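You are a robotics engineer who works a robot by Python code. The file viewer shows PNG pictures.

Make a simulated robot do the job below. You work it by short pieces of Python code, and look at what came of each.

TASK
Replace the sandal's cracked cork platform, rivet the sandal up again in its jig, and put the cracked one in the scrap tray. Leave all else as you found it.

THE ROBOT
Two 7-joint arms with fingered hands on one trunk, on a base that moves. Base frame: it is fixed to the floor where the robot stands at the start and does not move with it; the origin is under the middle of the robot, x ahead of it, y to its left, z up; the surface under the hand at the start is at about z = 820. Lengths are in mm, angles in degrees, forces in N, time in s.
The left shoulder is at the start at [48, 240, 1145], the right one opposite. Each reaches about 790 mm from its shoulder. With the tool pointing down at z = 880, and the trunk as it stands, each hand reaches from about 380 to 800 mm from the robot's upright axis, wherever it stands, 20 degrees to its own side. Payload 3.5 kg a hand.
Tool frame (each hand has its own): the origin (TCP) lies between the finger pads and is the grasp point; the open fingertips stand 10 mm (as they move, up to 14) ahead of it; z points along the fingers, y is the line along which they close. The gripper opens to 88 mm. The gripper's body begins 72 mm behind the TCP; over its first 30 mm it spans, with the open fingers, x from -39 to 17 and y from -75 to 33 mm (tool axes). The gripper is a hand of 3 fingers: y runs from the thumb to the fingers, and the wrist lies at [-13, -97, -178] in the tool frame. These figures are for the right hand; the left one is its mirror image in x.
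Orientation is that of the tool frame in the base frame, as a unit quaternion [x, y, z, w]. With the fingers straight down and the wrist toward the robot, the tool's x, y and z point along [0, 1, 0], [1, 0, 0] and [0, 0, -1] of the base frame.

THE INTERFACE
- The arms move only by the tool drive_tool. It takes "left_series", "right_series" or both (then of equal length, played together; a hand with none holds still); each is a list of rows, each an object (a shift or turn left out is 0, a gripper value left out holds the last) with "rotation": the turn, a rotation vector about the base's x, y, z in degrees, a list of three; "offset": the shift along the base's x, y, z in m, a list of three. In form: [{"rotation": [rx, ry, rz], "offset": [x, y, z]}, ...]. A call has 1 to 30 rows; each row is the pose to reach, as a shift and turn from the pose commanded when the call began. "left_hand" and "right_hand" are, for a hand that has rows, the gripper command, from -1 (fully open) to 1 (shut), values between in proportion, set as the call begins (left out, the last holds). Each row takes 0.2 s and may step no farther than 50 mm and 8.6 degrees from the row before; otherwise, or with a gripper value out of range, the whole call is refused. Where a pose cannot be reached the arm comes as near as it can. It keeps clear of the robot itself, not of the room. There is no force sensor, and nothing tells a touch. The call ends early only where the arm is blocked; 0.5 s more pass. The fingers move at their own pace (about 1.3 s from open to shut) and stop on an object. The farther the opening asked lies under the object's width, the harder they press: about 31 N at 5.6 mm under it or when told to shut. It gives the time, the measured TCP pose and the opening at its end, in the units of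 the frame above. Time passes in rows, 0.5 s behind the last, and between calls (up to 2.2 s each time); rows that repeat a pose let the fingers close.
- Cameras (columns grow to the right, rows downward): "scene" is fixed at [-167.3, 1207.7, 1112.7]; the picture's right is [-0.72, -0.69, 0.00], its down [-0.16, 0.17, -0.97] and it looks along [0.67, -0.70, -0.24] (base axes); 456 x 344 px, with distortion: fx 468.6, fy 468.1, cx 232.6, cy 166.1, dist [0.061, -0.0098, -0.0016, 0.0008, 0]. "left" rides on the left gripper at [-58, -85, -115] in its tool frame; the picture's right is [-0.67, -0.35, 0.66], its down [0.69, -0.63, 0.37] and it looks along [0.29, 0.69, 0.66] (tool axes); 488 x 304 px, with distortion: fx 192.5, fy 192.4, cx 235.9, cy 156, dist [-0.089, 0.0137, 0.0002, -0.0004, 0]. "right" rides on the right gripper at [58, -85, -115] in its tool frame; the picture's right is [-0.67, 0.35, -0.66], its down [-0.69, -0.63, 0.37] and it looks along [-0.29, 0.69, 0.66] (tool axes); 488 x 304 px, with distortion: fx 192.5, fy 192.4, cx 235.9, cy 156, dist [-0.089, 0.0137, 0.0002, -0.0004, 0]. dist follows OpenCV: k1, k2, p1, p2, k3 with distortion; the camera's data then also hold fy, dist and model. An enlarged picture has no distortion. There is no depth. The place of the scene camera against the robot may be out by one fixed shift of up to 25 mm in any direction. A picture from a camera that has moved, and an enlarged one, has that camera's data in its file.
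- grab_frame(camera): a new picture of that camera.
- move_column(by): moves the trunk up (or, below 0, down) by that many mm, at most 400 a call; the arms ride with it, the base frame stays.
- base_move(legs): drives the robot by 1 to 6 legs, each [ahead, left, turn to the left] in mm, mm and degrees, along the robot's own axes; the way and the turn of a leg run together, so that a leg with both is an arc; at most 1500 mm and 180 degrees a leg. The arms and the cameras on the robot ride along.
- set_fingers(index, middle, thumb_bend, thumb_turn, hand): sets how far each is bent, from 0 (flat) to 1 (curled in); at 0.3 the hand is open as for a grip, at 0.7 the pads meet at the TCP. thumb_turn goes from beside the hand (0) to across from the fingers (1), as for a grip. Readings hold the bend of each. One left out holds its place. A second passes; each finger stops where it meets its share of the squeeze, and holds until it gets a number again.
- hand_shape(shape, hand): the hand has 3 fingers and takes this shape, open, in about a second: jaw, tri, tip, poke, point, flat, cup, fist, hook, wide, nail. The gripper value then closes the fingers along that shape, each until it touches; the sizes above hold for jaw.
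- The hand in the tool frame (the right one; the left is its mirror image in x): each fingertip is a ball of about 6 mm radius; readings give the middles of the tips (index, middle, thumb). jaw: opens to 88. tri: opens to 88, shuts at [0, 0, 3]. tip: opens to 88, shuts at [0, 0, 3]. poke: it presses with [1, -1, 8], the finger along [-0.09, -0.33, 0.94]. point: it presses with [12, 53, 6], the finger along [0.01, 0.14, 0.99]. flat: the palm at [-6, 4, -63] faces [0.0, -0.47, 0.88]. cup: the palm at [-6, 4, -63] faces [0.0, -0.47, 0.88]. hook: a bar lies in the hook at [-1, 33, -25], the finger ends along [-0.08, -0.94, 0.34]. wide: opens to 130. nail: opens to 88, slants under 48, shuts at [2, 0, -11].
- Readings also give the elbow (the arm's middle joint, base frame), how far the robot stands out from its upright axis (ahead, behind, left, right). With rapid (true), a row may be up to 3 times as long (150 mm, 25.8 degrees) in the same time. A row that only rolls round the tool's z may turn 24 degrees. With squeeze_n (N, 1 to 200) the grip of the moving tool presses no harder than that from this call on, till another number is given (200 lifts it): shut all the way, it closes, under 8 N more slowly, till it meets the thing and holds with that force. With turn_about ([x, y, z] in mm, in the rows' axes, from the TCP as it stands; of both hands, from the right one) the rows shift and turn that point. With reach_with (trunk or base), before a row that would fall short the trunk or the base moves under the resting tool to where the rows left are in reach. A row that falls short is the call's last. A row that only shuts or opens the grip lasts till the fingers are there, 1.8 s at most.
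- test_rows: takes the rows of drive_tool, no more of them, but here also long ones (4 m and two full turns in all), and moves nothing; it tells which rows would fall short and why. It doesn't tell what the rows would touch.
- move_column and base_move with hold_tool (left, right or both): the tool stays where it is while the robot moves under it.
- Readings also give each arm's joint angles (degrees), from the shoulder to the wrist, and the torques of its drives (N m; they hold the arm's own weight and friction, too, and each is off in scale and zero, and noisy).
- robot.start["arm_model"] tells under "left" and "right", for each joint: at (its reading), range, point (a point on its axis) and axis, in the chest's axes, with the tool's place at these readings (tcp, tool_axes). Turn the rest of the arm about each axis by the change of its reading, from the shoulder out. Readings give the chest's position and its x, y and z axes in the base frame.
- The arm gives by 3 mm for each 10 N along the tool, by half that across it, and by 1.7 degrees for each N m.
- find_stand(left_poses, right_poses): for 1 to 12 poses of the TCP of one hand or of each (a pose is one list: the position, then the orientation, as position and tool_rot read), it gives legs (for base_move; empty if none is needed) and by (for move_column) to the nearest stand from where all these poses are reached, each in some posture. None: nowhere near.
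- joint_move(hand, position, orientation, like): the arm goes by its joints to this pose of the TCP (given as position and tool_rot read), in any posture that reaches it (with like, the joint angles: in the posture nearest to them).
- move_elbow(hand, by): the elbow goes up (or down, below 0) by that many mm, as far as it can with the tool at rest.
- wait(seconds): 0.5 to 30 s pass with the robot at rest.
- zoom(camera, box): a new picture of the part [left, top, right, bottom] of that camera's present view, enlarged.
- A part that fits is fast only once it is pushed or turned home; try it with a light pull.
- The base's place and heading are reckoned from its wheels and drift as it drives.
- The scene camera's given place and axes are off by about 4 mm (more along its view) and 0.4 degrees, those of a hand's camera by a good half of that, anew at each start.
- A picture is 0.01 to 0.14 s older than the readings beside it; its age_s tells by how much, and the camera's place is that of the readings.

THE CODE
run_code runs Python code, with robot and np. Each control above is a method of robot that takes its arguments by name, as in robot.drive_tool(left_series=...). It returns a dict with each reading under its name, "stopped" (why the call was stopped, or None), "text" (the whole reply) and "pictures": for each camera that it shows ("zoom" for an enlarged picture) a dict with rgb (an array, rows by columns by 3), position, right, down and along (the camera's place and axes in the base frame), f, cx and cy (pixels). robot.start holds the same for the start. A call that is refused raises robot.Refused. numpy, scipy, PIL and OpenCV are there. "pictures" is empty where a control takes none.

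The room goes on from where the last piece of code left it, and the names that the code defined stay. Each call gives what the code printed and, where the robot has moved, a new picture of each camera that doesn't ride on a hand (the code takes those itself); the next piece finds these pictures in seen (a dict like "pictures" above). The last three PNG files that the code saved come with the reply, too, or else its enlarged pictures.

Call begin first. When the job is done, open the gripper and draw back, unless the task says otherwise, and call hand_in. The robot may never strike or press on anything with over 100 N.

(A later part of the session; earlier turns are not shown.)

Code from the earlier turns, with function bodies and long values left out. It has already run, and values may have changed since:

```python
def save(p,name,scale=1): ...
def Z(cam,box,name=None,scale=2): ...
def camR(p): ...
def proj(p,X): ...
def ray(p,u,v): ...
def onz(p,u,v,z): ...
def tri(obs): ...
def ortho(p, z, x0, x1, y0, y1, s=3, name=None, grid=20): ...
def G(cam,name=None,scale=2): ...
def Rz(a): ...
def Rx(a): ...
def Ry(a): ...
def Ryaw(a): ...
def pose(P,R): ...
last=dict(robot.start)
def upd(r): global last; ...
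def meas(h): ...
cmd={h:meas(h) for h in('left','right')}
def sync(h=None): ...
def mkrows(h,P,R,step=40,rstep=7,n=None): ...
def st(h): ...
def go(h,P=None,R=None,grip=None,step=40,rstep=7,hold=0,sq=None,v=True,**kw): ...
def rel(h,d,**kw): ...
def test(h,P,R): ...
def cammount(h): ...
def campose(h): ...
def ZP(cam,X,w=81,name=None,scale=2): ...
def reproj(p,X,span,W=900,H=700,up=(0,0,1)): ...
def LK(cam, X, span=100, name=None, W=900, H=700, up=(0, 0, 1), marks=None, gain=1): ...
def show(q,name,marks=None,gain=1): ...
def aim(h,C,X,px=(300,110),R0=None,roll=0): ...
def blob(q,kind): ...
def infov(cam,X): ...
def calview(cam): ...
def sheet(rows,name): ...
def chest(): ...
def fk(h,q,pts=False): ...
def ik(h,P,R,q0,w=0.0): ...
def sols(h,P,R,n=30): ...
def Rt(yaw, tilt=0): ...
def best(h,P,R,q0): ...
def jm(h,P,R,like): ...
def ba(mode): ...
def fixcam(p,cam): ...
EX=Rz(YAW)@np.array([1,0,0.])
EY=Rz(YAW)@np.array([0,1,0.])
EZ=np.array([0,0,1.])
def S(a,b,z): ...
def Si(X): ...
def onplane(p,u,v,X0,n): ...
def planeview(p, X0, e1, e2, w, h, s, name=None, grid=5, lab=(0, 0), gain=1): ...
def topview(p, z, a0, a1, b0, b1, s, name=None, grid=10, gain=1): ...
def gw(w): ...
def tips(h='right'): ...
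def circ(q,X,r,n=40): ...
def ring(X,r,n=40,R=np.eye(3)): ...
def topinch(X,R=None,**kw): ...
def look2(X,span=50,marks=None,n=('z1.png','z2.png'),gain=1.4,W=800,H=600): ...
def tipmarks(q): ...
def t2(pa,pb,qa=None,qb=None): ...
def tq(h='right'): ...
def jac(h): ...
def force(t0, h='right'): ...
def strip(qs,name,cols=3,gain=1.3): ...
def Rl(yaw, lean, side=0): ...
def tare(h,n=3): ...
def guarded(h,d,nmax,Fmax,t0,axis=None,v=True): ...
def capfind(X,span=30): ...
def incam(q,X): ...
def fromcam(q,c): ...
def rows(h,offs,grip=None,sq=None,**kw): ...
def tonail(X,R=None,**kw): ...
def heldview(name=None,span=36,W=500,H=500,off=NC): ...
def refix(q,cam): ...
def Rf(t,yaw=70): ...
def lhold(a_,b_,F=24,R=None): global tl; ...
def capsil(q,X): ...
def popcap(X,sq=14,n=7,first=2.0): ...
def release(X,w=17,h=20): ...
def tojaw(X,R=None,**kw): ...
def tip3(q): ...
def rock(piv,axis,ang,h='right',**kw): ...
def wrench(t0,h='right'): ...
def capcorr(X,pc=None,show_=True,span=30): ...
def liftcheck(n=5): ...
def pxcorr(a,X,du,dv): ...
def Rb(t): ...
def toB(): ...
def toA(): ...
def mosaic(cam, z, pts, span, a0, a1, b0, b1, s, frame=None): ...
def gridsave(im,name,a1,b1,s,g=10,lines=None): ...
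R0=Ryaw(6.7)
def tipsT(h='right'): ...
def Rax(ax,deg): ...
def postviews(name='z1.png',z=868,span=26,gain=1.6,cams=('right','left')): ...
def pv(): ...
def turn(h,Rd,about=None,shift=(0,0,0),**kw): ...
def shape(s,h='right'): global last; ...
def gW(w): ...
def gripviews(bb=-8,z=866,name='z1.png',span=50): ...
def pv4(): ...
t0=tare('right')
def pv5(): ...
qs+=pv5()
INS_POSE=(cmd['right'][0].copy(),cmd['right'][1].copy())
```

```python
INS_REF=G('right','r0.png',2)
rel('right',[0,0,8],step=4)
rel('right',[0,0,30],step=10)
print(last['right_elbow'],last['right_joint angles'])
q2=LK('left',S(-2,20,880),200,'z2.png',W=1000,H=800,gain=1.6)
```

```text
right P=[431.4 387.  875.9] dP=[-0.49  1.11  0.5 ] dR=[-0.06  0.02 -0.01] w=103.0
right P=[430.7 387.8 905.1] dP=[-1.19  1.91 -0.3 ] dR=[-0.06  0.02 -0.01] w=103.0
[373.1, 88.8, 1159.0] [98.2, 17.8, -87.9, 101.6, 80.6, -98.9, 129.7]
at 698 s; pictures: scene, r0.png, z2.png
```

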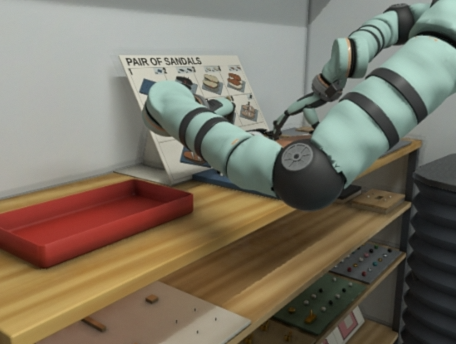

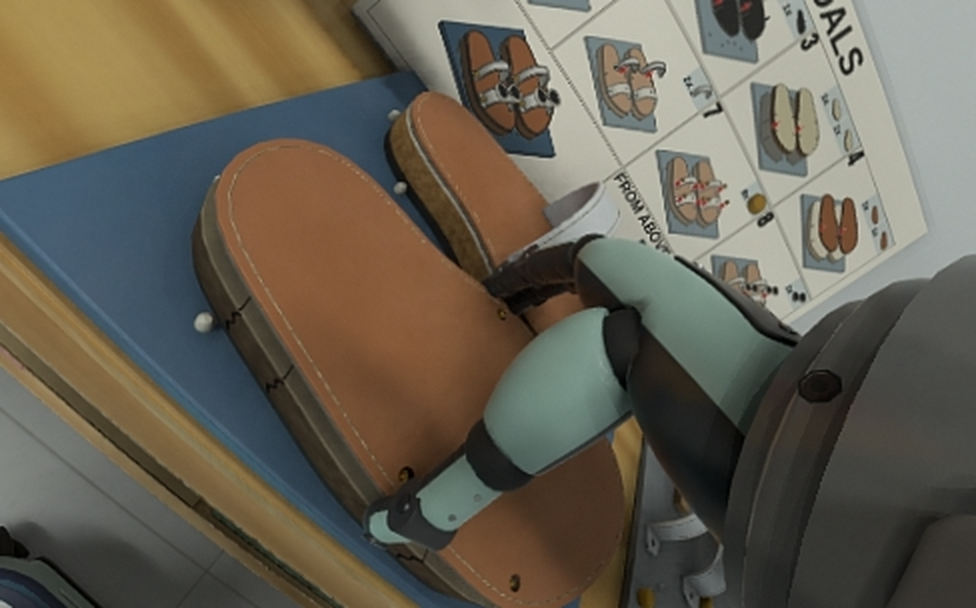

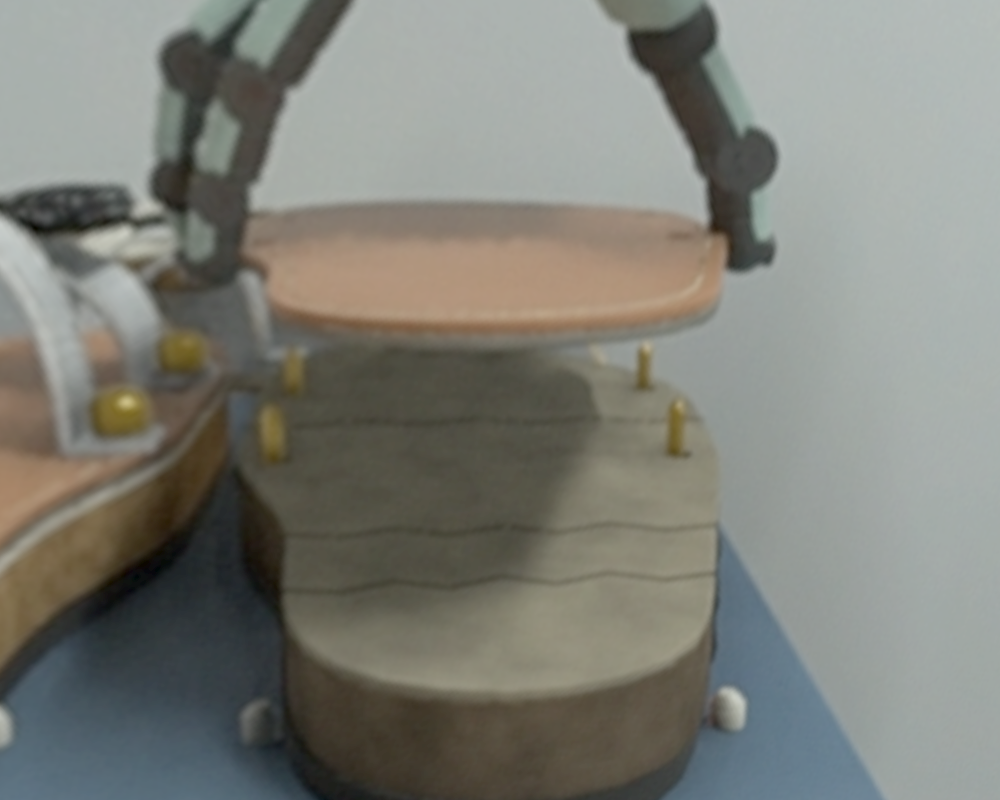

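```python
for b_ in [-110,-220,-300]:
    go('right',S(0,b_,905),step=16)
    print(last['right_elbow'],last['right_joint angles'],last['stands out'])
    if last['right_elbow'][1]<-200: break
r=G('right','r.png',2)
```

```text
right P=[444.  278.2 904.4] dP=[-0.78  0.74 -0.6 ] dR=[0.01 0.11 0.24] w=102.8
[368.6, -19.1, 1164.5] [93.4, 37.9, -89.1, 118.2, 74.6, -95.1, 125.6] [516.0, 230.0, 510.0, 367.0]
right P=[456.9 167.  904.7] dP=[-0.71 -1.21 -0.3 ] dR=[0.01 0.11 0.24] w=102.8
[319.4, -123.8, 1173.4] [87.9, 59.1, -89.4, 127.1, 66.9, -83.6, 112.3] [529.0, 230.0, 509.0, 479.0]
right P=[467.2  89.7 905.1] dP=[0.26 0.94 0.1 ] dR=[0.01 0.11 0.24] w=102.8
[268.5, -182.1, 1184.4] [83.4, 73.9, -88.3, 128.5, 63.1, -71.2, 98.0] [538.0, 230.0, 509.0, 537.0]
at 704 s; pictures: scene, r.png
```

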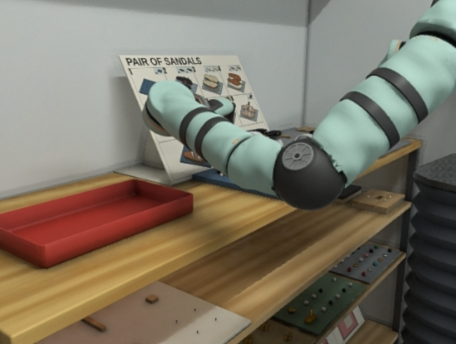

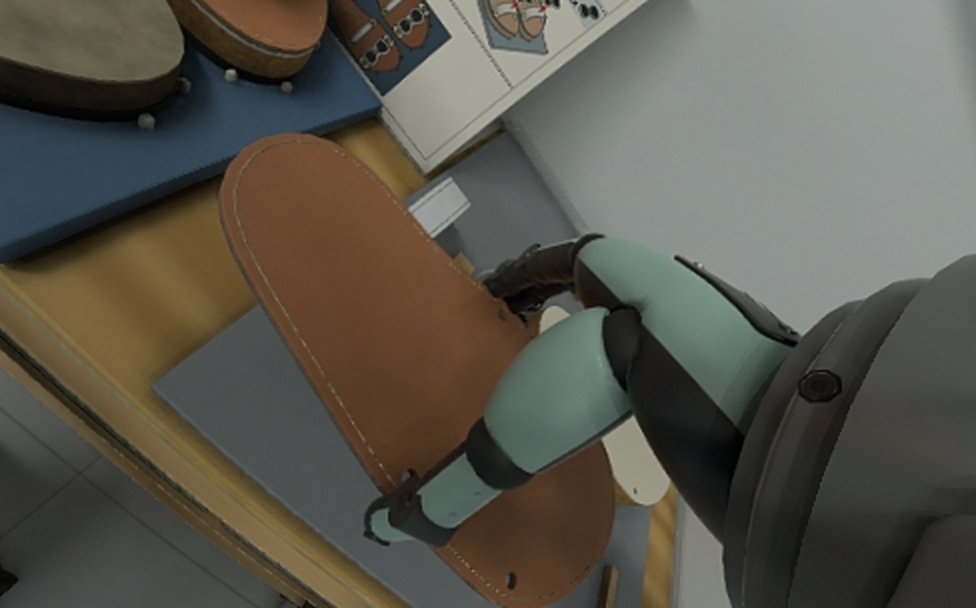

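```python
q=np.array(last['right_joint angles'])
Rr=cmd['right'][1]
print([j['range'] for j in robot.start['arm_model']['right']['joints']] if 'joints' in robot.start['arm_model']['right'] else robot.start['arm_model']['right'].keys())
o=fk('right',q,pts=True); print(type(o),len(o)); print(o[-1] if len(o)>2 else o)
ss=sols('right',np.array([510,-85,850.]),Rr,n=60)
print(type(ss)); 
for s_ in ss[:40]: print(s_)
```

```text
dict_keys(['at', 'range', 'point', 'axis', 'slides', 'tcp', 'tool_axes'])
<class 'tuple'> 3
[[  52.19  109.52 1148.64]
 [  74.33   47.35 1162.53]
 [ 125.62  -26.32 1172.51]
 [ 268.33 -183.55 1185.9 ]
 [ 319.87 -110.09 1152.09]
 [ 371.83   65.8  1087.62]
 [ 404.54   69.87 1043.57]]
<class 'list'>
(np.float64(39.6015780191173), array([ 19.26,  47.8 ,  -1.81, 104.4 ,  68.89, -86.31,  31.35]), array([ 147.24, -172.38,  954.82]))
(np.float64(39.5926041163879), array([ 19.38,  41.07,   3.69, 104.41,  67.57, -92.38,  28.34]), array([ 149.59, -148.82,  932.5 ]))
(np.float64(39.56972606702227), array([ 19.7 ,  37.57,   6.48, 104.43,  66.73, -95.42,  26.69]), array([ 151.74, -135.42,  922.2 ]))
(np.float64(39.5406610323397), array([ 20.1 ,  34.53,   8.87, 104.46,  65.92, -97.98,  25.19]), array([ 154.1 , -123.26,  914.09]))
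(np.float64(39.534872969273735), array([ 20.21,  56.33,  -9.42, 104.47,  70.09, -78.19,  35.02]), array([ 147.63, -197.79,  987.52]))
(np.float64(39.50680319613083), array([ 20.61,  58.15, -11.21, 104.49,  70.27, -76.39,  35.8 ]), array([ 148.21, -202.52,  995.12]))
(np.float64(39.47558749189078), array([  21.02,   29.59,   12.78,  104.52,   64.41, -101.98,   22.61]), array([ 158.95, -102.41,  902.53]))
(np.float64(39.325053062242176), array([ 23.24,  65.63, -19.45, 104.67,  70.72, -68.72,  39.09]), array([ 152.54, -219.11, 1028.45]))
(np.float64(39.235451797621494), array([  24.52,   17.92,   22.49,  104.76,   59.67, -110.47,   15.41]), array([175.48, -48.55, 884.43]))
(np.float64(38.17505203150117), array([ 44.1 ,  82.71, -54.71, 105.82,  68.2 , -47.24,  49.61]), array([ 179.  , -235.87, 1125.13]))
(np.float64(38.138172828497844), array([ 45.  ,  83.01, -55.97, 105.86,  68.03, -46.71,  49.94]), array([ 179.91, -235.75, 1127.5 ]))
(np.float64(38.0273846378316), array([ 47.92,  83.86, -59.96, 105.97,  67.45, -45.09,  50.97]), array([ 182.75, -235.2 , 1134.75]))
(np.float64(38.01274029833847), array([ 48.33,  83.97, -60.52, 105.99,  67.37, -44.87,  51.11]), array([ 183.14, -235.11, 1135.73]))
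(np.float64(37.99956957618218), array([ 48.71,  84.07, -61.02, 106.  ,  67.29, -44.67,  51.24]), array([ 183.5 , -235.02, 1136.61]))
(np.float64(37.91765584040981), array([ 51.2 ,  84.65, -64.37, 106.08,  66.76, -43.4 ,  52.11]), array([ 185.83, -234.37, 1142.28]))
(np.float64(37.67842683783567), array([  80.31,   86.2 , -101.99,  106.32,   58.27,  -31.1 ,   63.63]), array([ 212.15, -219.9 , 1195.71]))
(np.float64(37.671881773483065), array([  79.86,   86.24, -101.41,  106.33,   58.45,  -31.29,   63.39]), array([ 211.71, -220.23, 1194.94]))
(np.float64(37.619005656685786), array([ 74.56,  86.55, -94.6 , 106.38,  60.44, -33.39,  60.86]), array([ 206.7 , -223.78, 1185.95]))
(np.float64(37.610477204782725), array([ 69.42,  86.6 , -88.01, 106.39,  62.11, -35.44,  58.69]), array([ 202.04, -226.77, 1177.14]))
(np.float64(37.31529232250864), array([  26.03,   14.32,   25.76,  104.86,   57.78, -112.74,   12.76]), array([182.07, -30.8 , 881.8 ]))
(np.float64(36.99311179535536), array([  26.18,   13.99,   26.06,  104.87,   57.6 , -112.93,   12.51]), array([182.7 , -29.19, 881.64]))
(np.float64(34.26562531626645), array([  27.51,   11.27,   28.68,  104.96,   55.98, -114.49,   10.3 ]), array([188.24, -15.42, 880.81]))
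(np.float64(27.77375880284714), array([  70.89,   86.62,  -89.9 ,  106.4 , -136.23,   34.86, -138.52]), array([ 203.33, -225.97, 1179.69]))
(np.float64(26.228565136436515), array([  81.04,   86.14, -102.94,  106.32, -137.77,   30.81, -131.64]), array([ 212.84, -219.37, 1196.96]))
(np.float64(25.85131903209924), array([  58.18,   85.84,  -73.56,  106.27, -135.57,   40.13, -146.15]), array([ 192.11, -232.01, 1156.71]))
(np.float64(24.282867828249294), array([  88.24,   85.15, -112.32,  106.16, -139.72,   27.85, -125.69]), array([ 220.4 , -213.31, 1209.47]))
(np.float64(19.96309814982473), array([  48.57,   84.04,  -60.85,  106.01, -135.97,   44.74, -152.04]), array([ 183.34, -235.06, 1136.31]))
(np.float64(17.648420135956258), array([ 100.14,   81.87, -128.52,  105.73, -146.35,   22.47, -111.26]), array([ 235.94, -198.81, 1232.27]))
(np.float64(16.936188288827992), array([100.62,  -6.06, 129.18, 105.72, 113.73,  87.82,  46.73]), array([ 356.5 ,  154.08, 1133.84]))
(np.float64(15.570423399179077), array([102.18,  -4.75, 131.43, 105.64, 113.47,  86.04,  45.76]), array([ 358.63,  150.78, 1142.83]))
(np.float64(12.782461224647506), array([ 104.07,   80.12, -134.22,  105.54,   39.81,  -20.52,   86.41]), array([ 242.55, -191.88, 1240.87]))
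(np.float64(11.30644629482725), array([ 50.3 , -11.69,  63.15, 106.07, 130.83, 118.64,  78.29]), array([260.61, 113.32, 929.99]))
(np.float64(8.873165510702387), array([  56.57,  -14.13,   71.43,  106.24,   25.1 , -116.69,  -29.01]), array([275.58, 130.84, 950.13]))
(np.float64(8.283775975681245), array([  83.31,  -14.72,  105.86,  106.28,    1.47, -102.8 ,  -59.54]), array([ 328.53,  166.07, 1049.43]))
(np.float64(7.687788892898514), array([ 61.19, -15.31,  77.42, 106.34, 124.69, 114.9 ,  69.45]), array([285.78, 141.18, 965.7 ]))
(np.float64(7.0267580499450055), array([ 65.38, -15.97,  82.82, 106.39, 122.9 , 113.04,  66.63]), array([294.58, 148.86, 980.31]))
(np.float64(6.93927058661691), array([ 66.22, -16.06,  83.89, 106.39, 122.57, 112.65,  66.1 ]), array([296.28, 150.22, 983.27]))
(np.float64(6.919373827695527), array([ 66.43, -16.08,  84.17, 106.39, 122.49, 112.55,  65.96]), array([296.71, 150.55, 984.03]))
(np.float64(6.721746777511505), array([  70.41,  -16.28,   89.28,  106.4 ,   12.69, -110.54,  -44.86]), array([304.65, 156.16, 998.5 ]))
(np.float64(5.961973816535277), array([  19.51,   51.65,   -5.12,  104.43, -158.04,   82.71,  165.51]), array([ 146.9 , -184.5 ,  968.98]))
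at 704 s; pictures: none, as the robot has not moved
```

```python
go('right',np.array([495,0,900.]),step=14); print(last['right_elbow'],last['stands out'])
if last['right_elbow'][1]>-232:
    go('right',np.array([511,-88,880.]),step=14); print(last['right_elbow'],last['stands out'])
r=G('right','r.png',2)
q2=LK('left',np.array([510,-85,855.]),200,'z2.png',W=1000,H=600,gain=1.6)
```

```text
right P=[495.2  -0.8 899.4] dP=[ 0.2 -0.8 -0.6] dR=[0.01 0.11 0.24] w=102.8
[219.3, -214.5, 1199.7] [567.0, 230.0, 509.0, 573.0]
right P=[511.8 -88.9 879.5] dP=[ 0.8 -0.9 -0.5] dR=[0.01 0.11 0.24] w=101.7
[195.8, -226.7, 1202.2] [583.0, 230.0, 508.0, 584.0]
at 708 s; pictures: scene, r.png, z2.png
```

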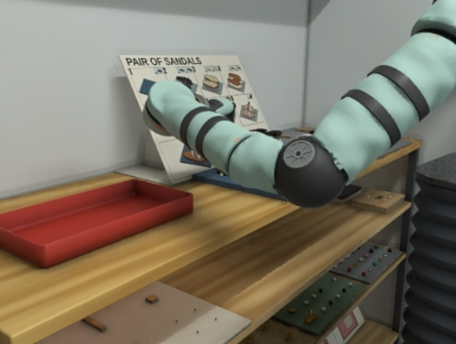

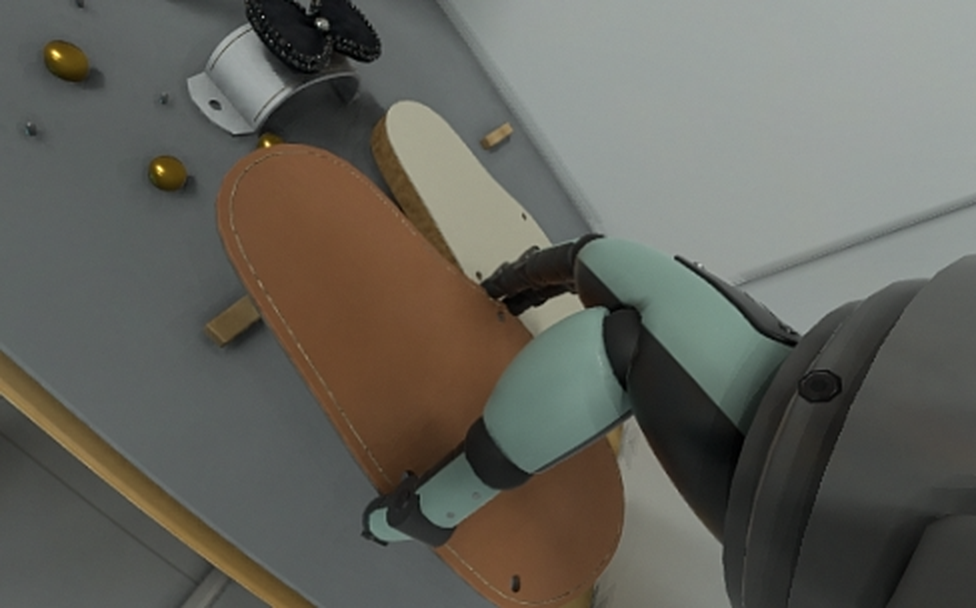

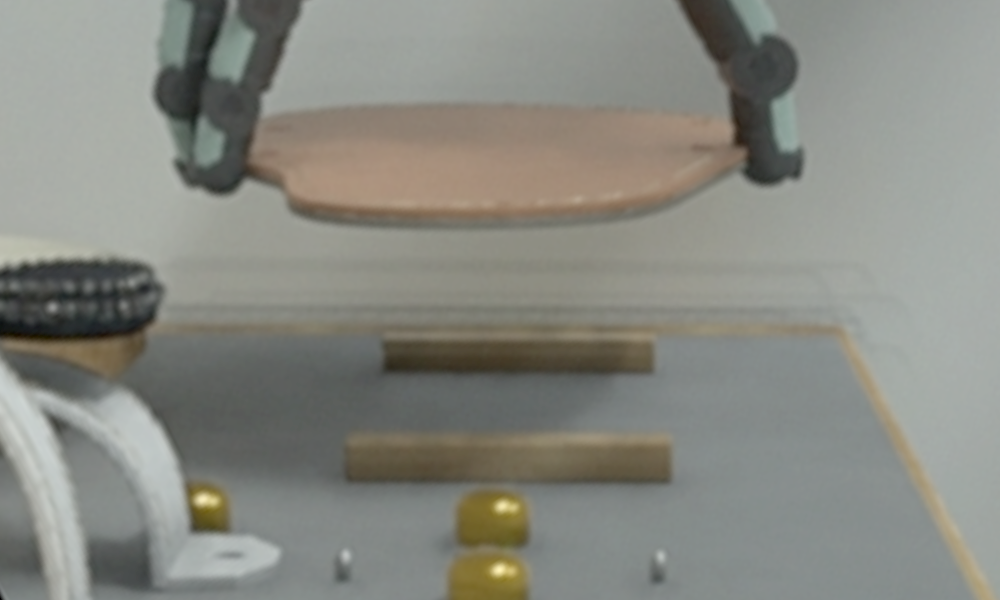

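```python
go('right',np.array([510,-87,848.]),step=8)
t0=tare('right')
for z in [844,841,839,837.5,836,835,834,833]:
    go('right',np.array([510,-87,z]),v=False); f=force(t0); print(z,f.round(1))
    if f[2]>1.8: break
q2=LK('left',np.array([510,-85,840.]),160,'z2.png',W=1000,H=500,gain=1.6)
r=G('right','r.png',2)
```

```text
right P=[510.3 -86.6 847.5] dP=[ 0.3  0.4 -0.5] dR=[0.01 0.11 0.08] w=101.8
844 [-0.1 -0.   0.3]
841 [-0.3  0.   0.5]
839 [-0.1  0.1  0.5]
837.5 [ 0.4 -0.1 -0.3]
836 [-0.8 -0.1  3.1]
at 713 s; pictures: scene, z2.png, r.png
```

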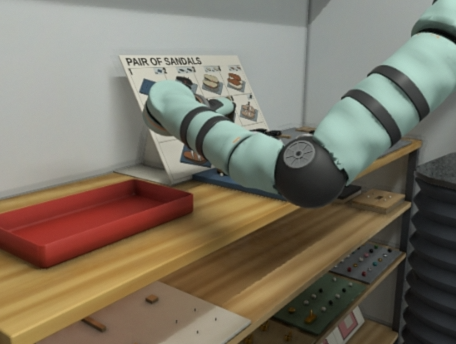

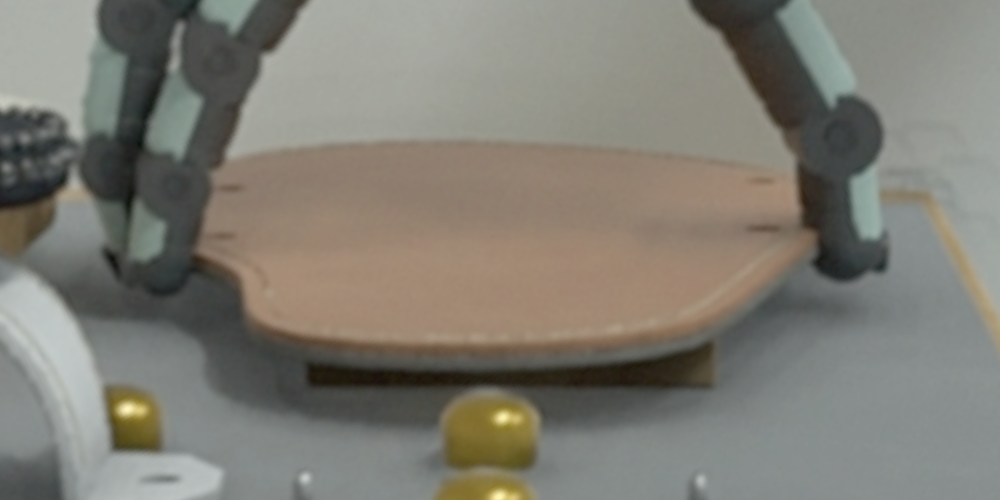

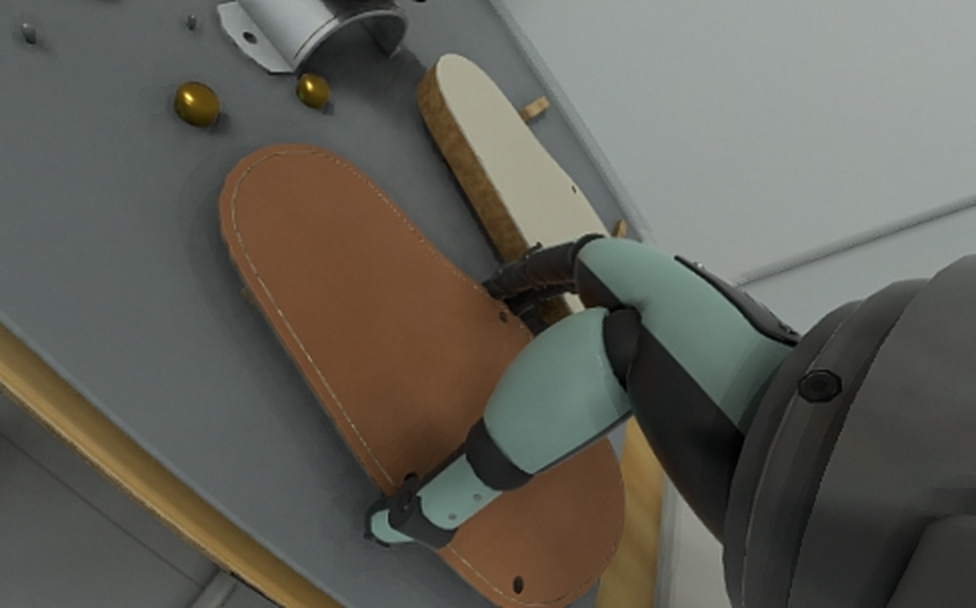

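```python
rel('right',[0,0,0.6],v=False)
INS_PARK=(cmd['right'][0].copy(),cmd['right'][1].copy())
go('right',grip=1,sq=3,hold=1,v=False)
go('right',grip=gW(114),sq=6,hold=3)
INS_REF2=G('right')
rel('right',[0,0,20],step=10)
go('right',np.array([560,-60,950.]),R0,step=25); print(last['right_elbow'])
r=G('right','r.png',2)
planeview(r,np.array([420,120,856.]),np.array([0,-1.,0]),np.array([1.,0,0]),380,340,3,'t.png',grid=20,lab=(-120,420),gain=1.3) if False else None
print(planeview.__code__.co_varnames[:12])
```

```text
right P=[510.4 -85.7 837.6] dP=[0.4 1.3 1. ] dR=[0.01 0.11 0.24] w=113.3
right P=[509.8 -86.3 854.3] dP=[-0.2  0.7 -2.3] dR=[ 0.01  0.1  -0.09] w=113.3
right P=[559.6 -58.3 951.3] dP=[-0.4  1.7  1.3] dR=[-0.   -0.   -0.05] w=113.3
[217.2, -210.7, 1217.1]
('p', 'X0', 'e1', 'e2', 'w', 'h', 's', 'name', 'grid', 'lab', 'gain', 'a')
at 718 s; pictures: scene, r.png
```

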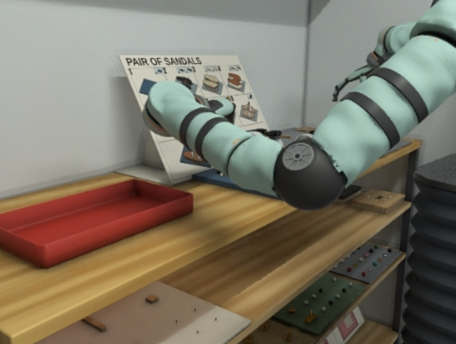

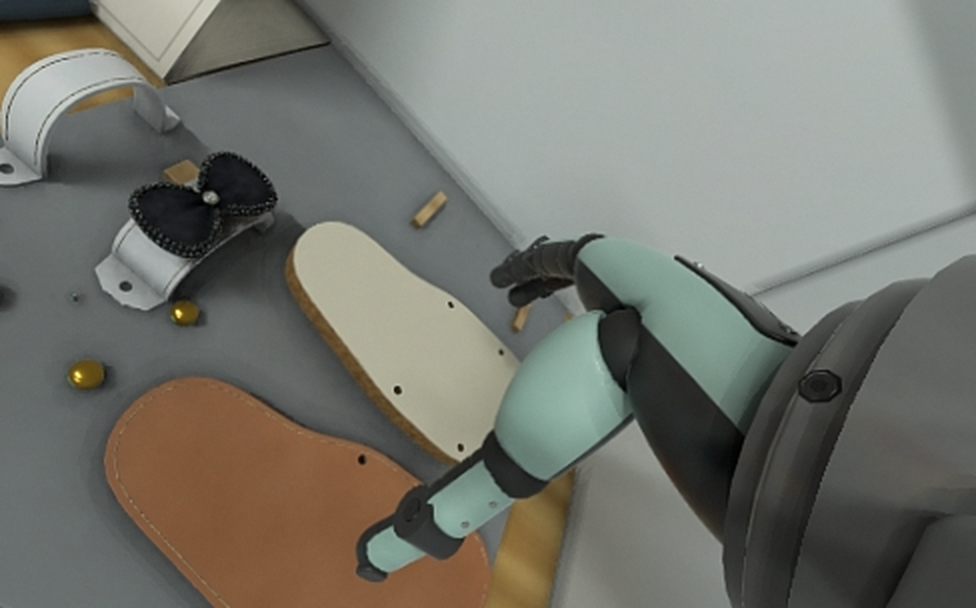

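```python
def darkblob(q,u0=None,v0=None,rad=60,frac=0.55):
    im=q['rgb'].astype(float).mean(2); H,W=im.shape
    u0=W/2 if u0 is None else u0; v0=H/2 if v0 is None else v0
    from scipy import ndimage as ni
    g=ni.gaussian_filter(im,1.5)
    yy,xx=np.mgrid[:H,:W]; m=(xx-u0)**2+(yy-v0)**2<rad**2
    bg=np.median(g[m]); mn=g[m].min()
    iy,ix=np.unravel_index(np.where(m,g,1e9).argmin(),g.shape)
    lab,n=ni.label((g<mn+frac*(bg-mn))&m); k=lab[iy,ix]; mm=lab==k
    return xx[mm].mean(),yy[mm].mean(),mm.sum()
px=[(397,390),(450,304),(460,447),(501,352)]
H0=[onz(r,u/2,v/2,855.5) for u,v in px]; print(np.round(H0,1))
obs=[[] for _ in H0]; qs=[]
def seeholes(H0):
    for i,X in enumerate(H0):
        q=LK('right',X,24,None,W=300,H=300); u,v,n=darkblob(q,rad=70); obs[i].append((q,u,v)); qs.append(q); print(i,round(u,1),round(v,1),n,onz(q,u,v,855.5).round(1))
seeholes(H0)
go('right',np.array([665,-100,945.]),R0,step=25); print(last['right_elbow'])
r=G('right','r.png',2)
seeholes(H0)
strip(qs,'z1.png',cols=4,gain=1.2)
```

```text
[[ 596.4  -68.1  855.5]
 [ 684.1  -57.3  855.5]
 [ 601.5 -128.1  855.5]
 [ 693.9 -117.6  855.5]]
0 159.4 136.6 3069 [597.3 -69.3 855.5]
1 172.0 139.8 2303 [684.9 -59.2 855.5]
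2 154.6 140.2 2558 [ 602.1 -129.1  855.5]
3 163.0 146.4 2169 [ 693.9 -118.8  855.5]
right P=[ 664.6 -100.8  945.5] dP=[-0.4 -0.8  0.5] dR=[ 0.08  0.09 -0.05] w=113.3
[287.4, -164.3, 1183.2]
0 166.7 136.3 3781 [596.6 -69.9 855.5]
1 183.0 156.5 3230 [683.5 -59.9 855.5]
2 156.8 137.9 3479 [ 601.4 -129.3  855.5]
3 173.5 159.5 2899 [ 692.3 -118.9  855.5]
at 720 s; pictures: scene, r.png, z1.png
```

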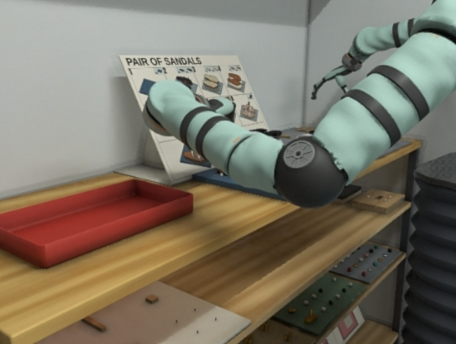

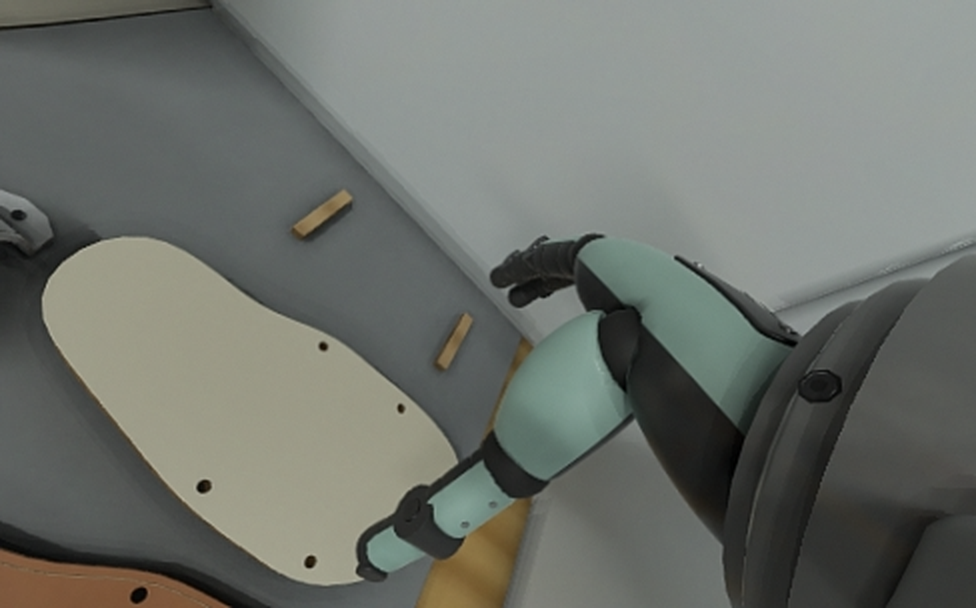

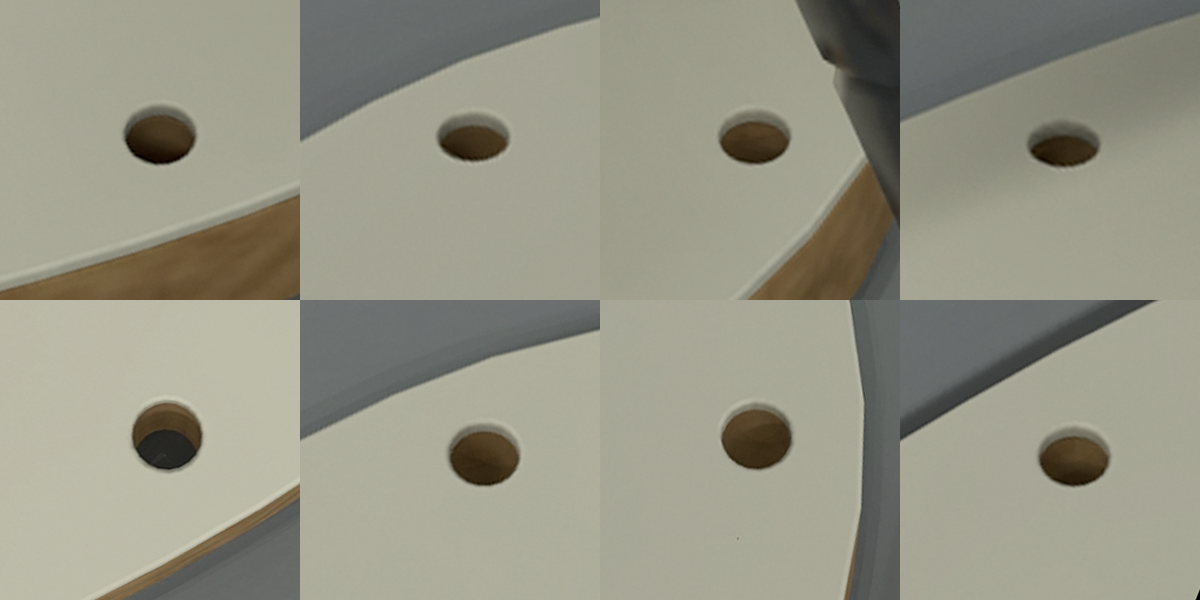

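```python
SP_H=np.array([[596.8,-69.7,855.2],[684.0,-59.6,855.2],[601.7,-129.2,855.2],[693.0,-118.9,855.2]])
go('right',np.array([500,100,960.]),R0,step=35)
go('right',S(0,-10,960),R0,step=35)
r=G('right','r.png',2)
topview(r,820,-100,260,60,400,2.5,'t.png',grid=20,gain=1.2)
qs=[LK('right',S(a_,b_,868),30,None,W=300,H=300) for a_,b_ in [(44,-1),(45.8,-61),(-46,-61),(-44,-1)]]+[LK('left',S(a_,b_,868),30,None,W=300,H=300) for a_,b_ in [(44,-1),(45.8,-61),(-46,-61),(-44,-1)]]
strip(qs,'z1.png',cols=4,gain=1.5)
```

```text
right P=[498.6 100.2 960.2] dP=[-1.4  0.2  0.2] dR=[ 0.    0.   -0.05] w=113.3
right P=[433.2 376.4 960.4] dP=[ 0.09 -0.37  0.4 ] dR=[ 0.    0.   -0.05] w=113.3
at 725 s; pictures: scene, r.png, t.png, z1.png
```

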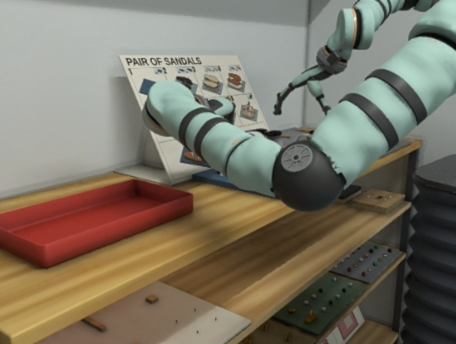

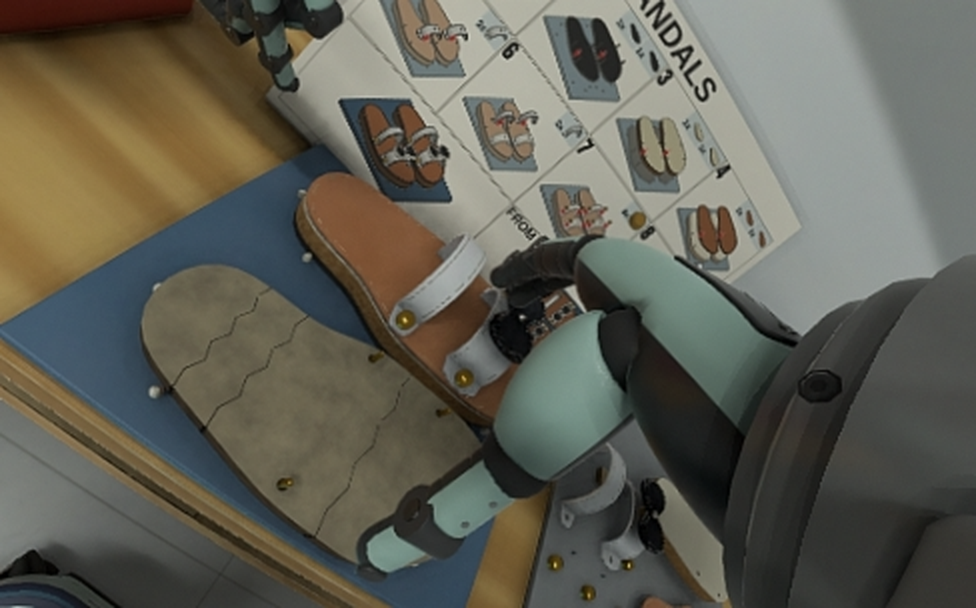

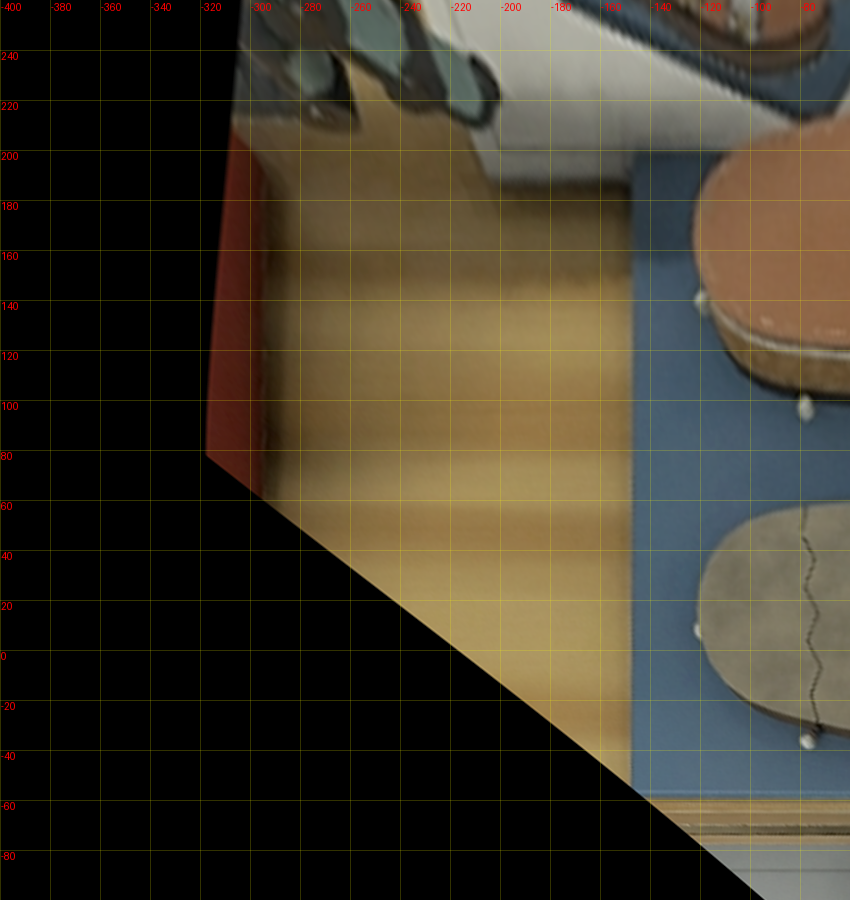

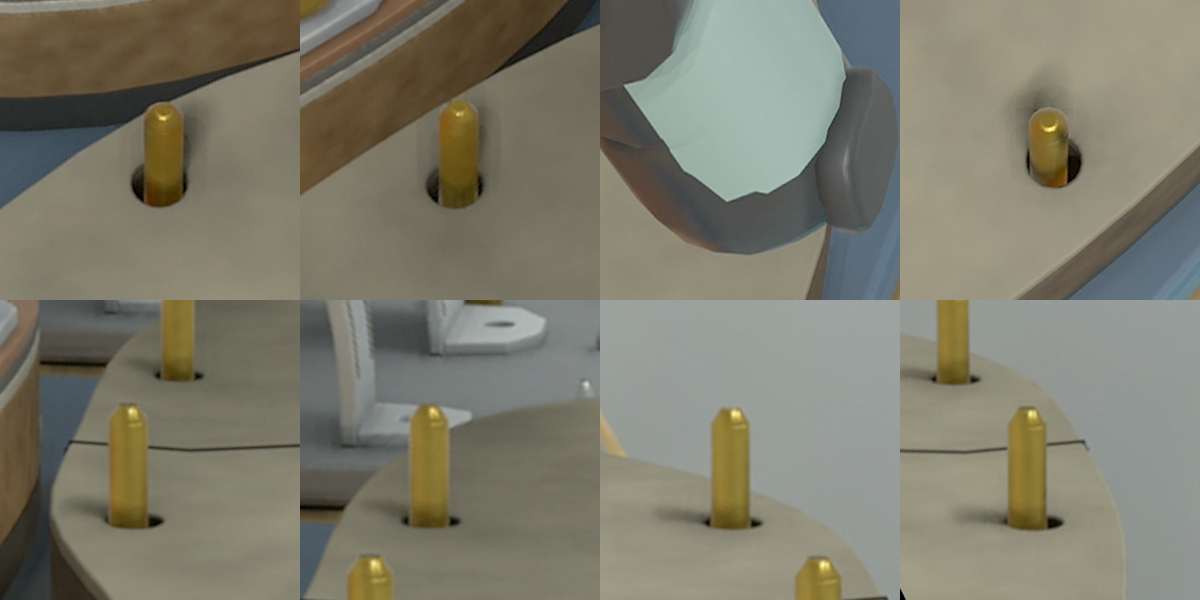

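```python
RW=Rax(EZ,4)@Rax(EY,0.2)@R0
go('right',S(-1.5,-2.0,900),RW,grip=gW(108.5),sq=6,step=25)
go('right',S(-1.5,-2.0,869),RW,step=15)
t0=tare('right')
ok=True
for z in [865,862,860,858.5,857,855.8]:
    go('right',S(-1.5,-2.0,z),RW,v=False); f=force(t0); print(z,f.round(1))
    if f[2]>3.5: ok=False; break
gripviews(-4,z=862)
```

```text
right P=[429.9 385.9 898.6] dP=[-0.79  1.35 -1.4 ] dR=[-0.39  0.01  0.01] w=109.6
right P=[430.4 384.9 868.7] dP=[-0.29  0.35 -0.3 ] dR=[-0.39  0.01  0.01] w=109.7
865 [-0.6 -1.   1.7]
862 [ 0.1 -0.5  0.5]
860 [ 0.2 -0.4  0.9]
858.5 [ 0.2 -0.2  1.2]
857 [ 0.5 -0.6  1.5]
855.8 [-0.  -1.1  2.1]
at 731 s; pictures: scene, z1.png
```

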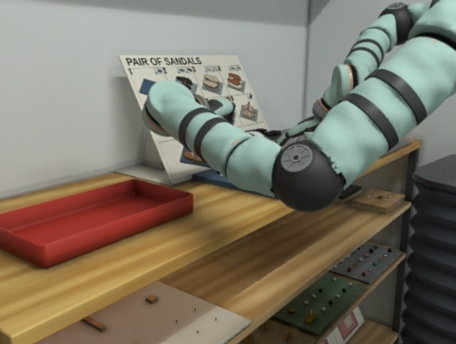

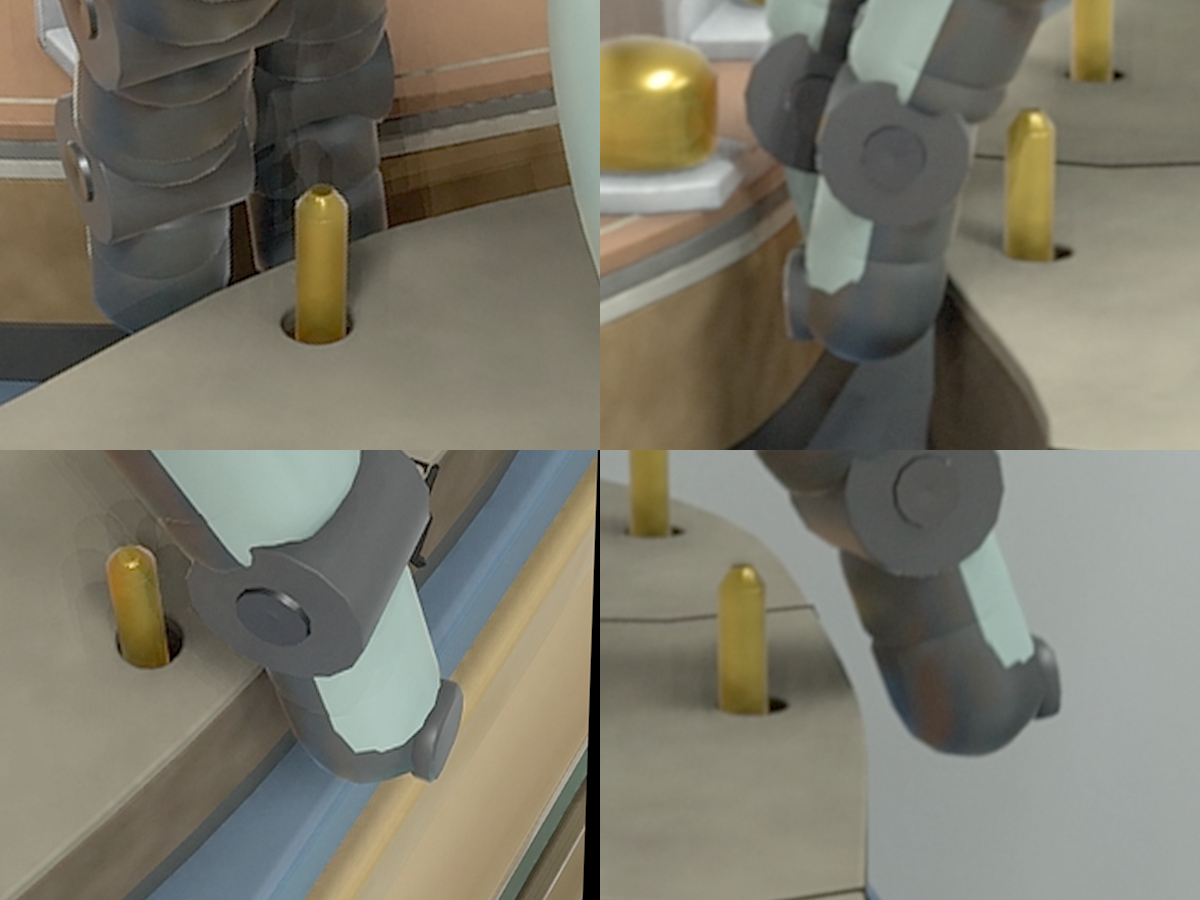

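```python
turn('right',Rax(EY,-0.6),cmd['right'][0]+58*EX,0.5*EX,v=False)
go('right',grip=1,sq=9,hold=5,v=False)
go('right',grip=1,sq=15,hold=3); print(force(t0).round(1),last['right_fingertips'])
PL_GRIP=(cmd['right'][0].copy(),cmd['right'][1].copy())
gripviews(-4,z=862)
def pv6(z=866,span=30):
    return [LK('left',S(a_,b_,z),span,None,W=300,H=300) for a_,b_ in [(44,-1),(45.8,-61),(-46,-61),(-44,-1)]]+[LK('right',S(-44,-1,z),span,None,W=300,H=300),LK('right',S(44,-1,z),span,None,W=300,H=300)]
qs=pv6()
rel('right',[0,0,2],v=False); print(force(t0).round(1))
rel('right',0.8*EY+np.array([0,0,2])); print(force(t0).round(1),last['right_fingertips'])
qs+=pv6()
strip(qs,'z2.png',cols=6,gain=1.5)
```

```text
right P=[432.1 387.7 855.6] dP=[0.91 3.1  0.41] dR=[-0.18  0.22  0.01] w=103.5
[0.4 0.6 2.3] [[4.9, 55.7, -1.2], [-8.6, 57.8, -2.2], [-0.1, -56.5, -1.9]]
[ 1.3  0.5 -1.9]
right P=[430.3 386.7 858.9] dP=[-0.79  1.3  -0.29] dR=[-0.18  0.22  0.01] w=103.0
[-0.  -0.3 -0.6] [[4.6, 54.9, -0.4], [-9.5, 57.7, -1.9], [-0.1, -56.5, -1.9]]
at 736 s; pictures: scene, z1.png, z2.png
```

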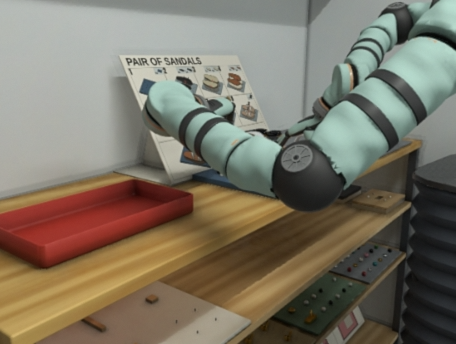

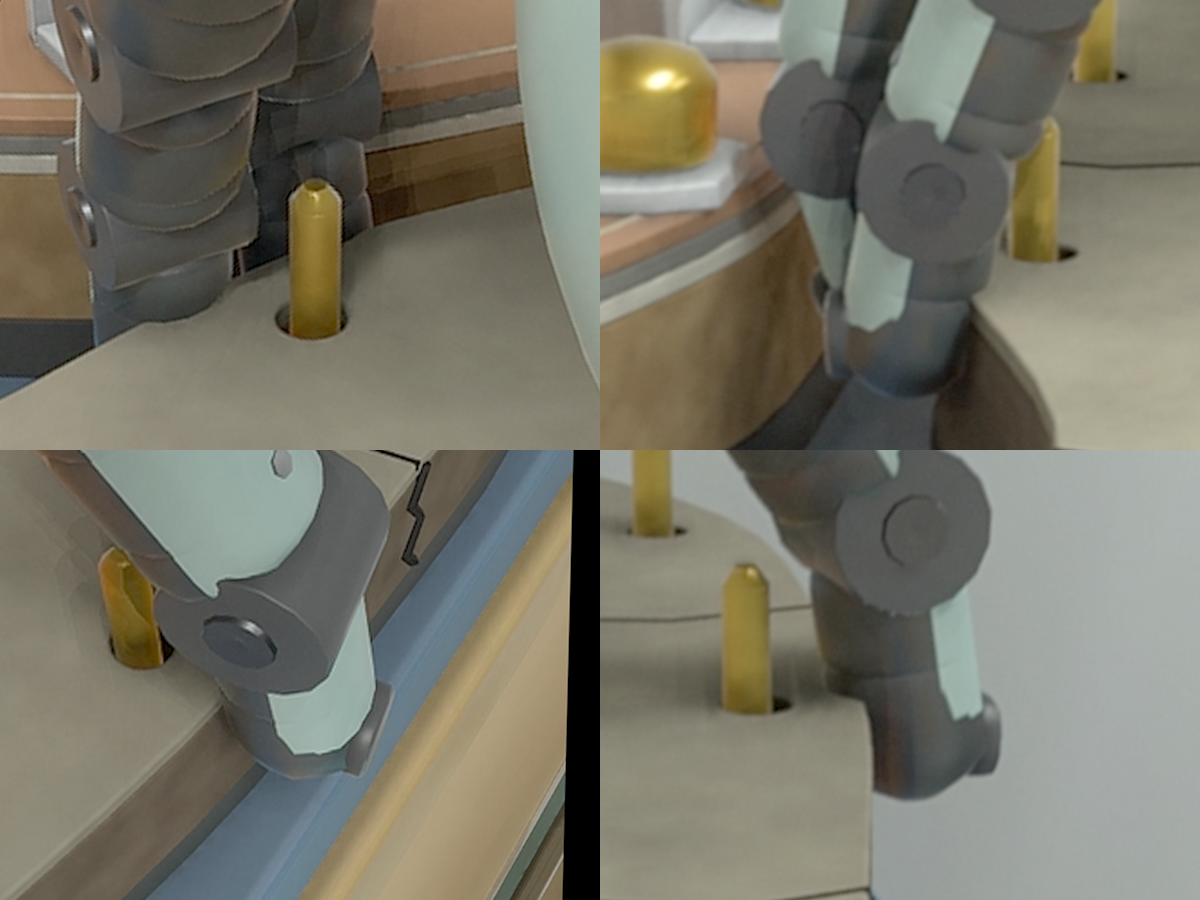

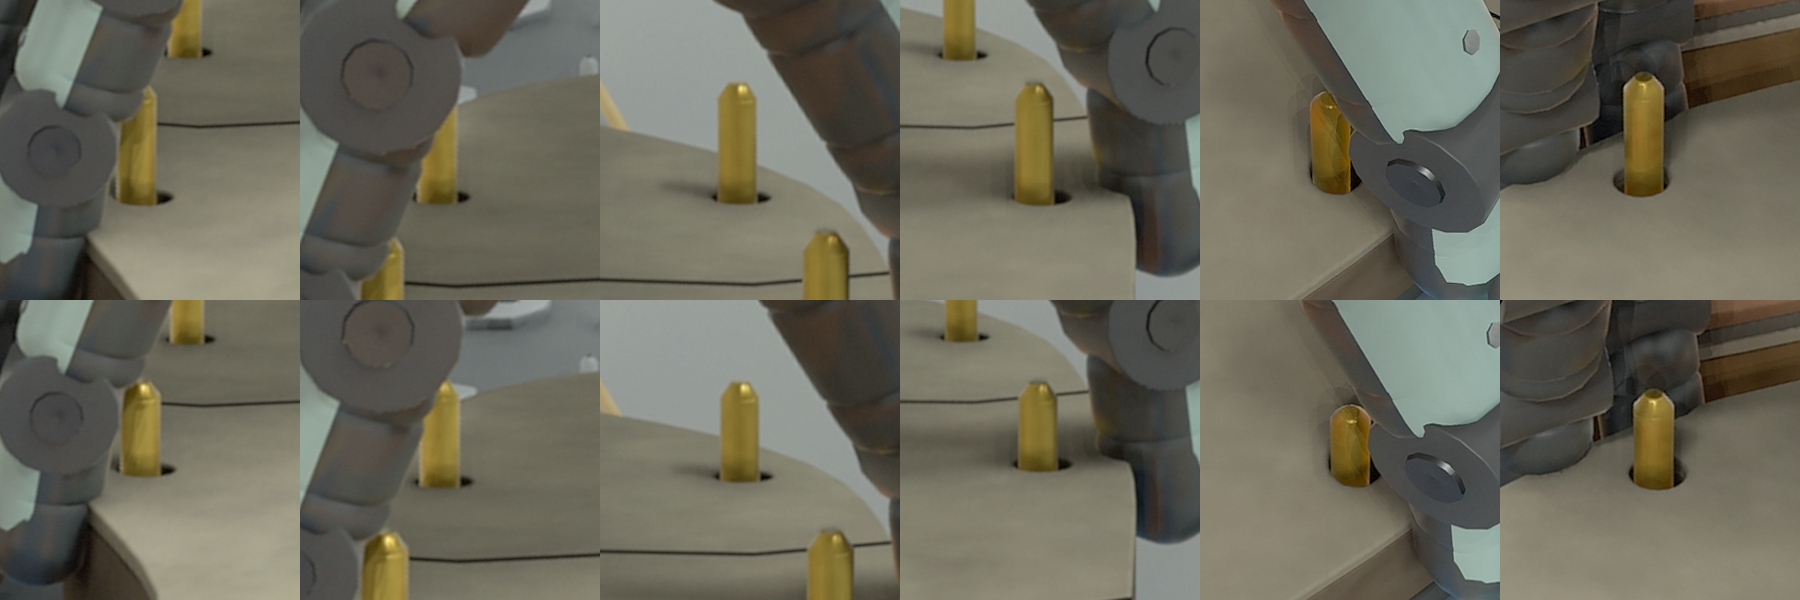

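```python
turn('right',Rax(EX,-1.0),cmd['right'][0]+[0,0,2],0.6*EX,v=False); print(force(t0).round(1))
qs=pv6(870)
for i in range(2):
    rel('right',[0,0,3],v=False); f=force(t0); print(f.round(1),last['right_gripper_width'])
    if abs(f).max()>3: break
qs+=pv6(870)
strip(qs,'z2.png',cols=6,gain=1.5)
q2=LK('left',S(-2,40,855),150,'z1.png',W=1000,H=800,gain=1.6)
```

```text
[ 0.5  0.3 -1.3]
[ 0.1  0.1 -0.8] 103.0
[-0.2 -0.5 -0.2] 103.0
at 737 s; pictures: scene, z2.png, z1.png
```

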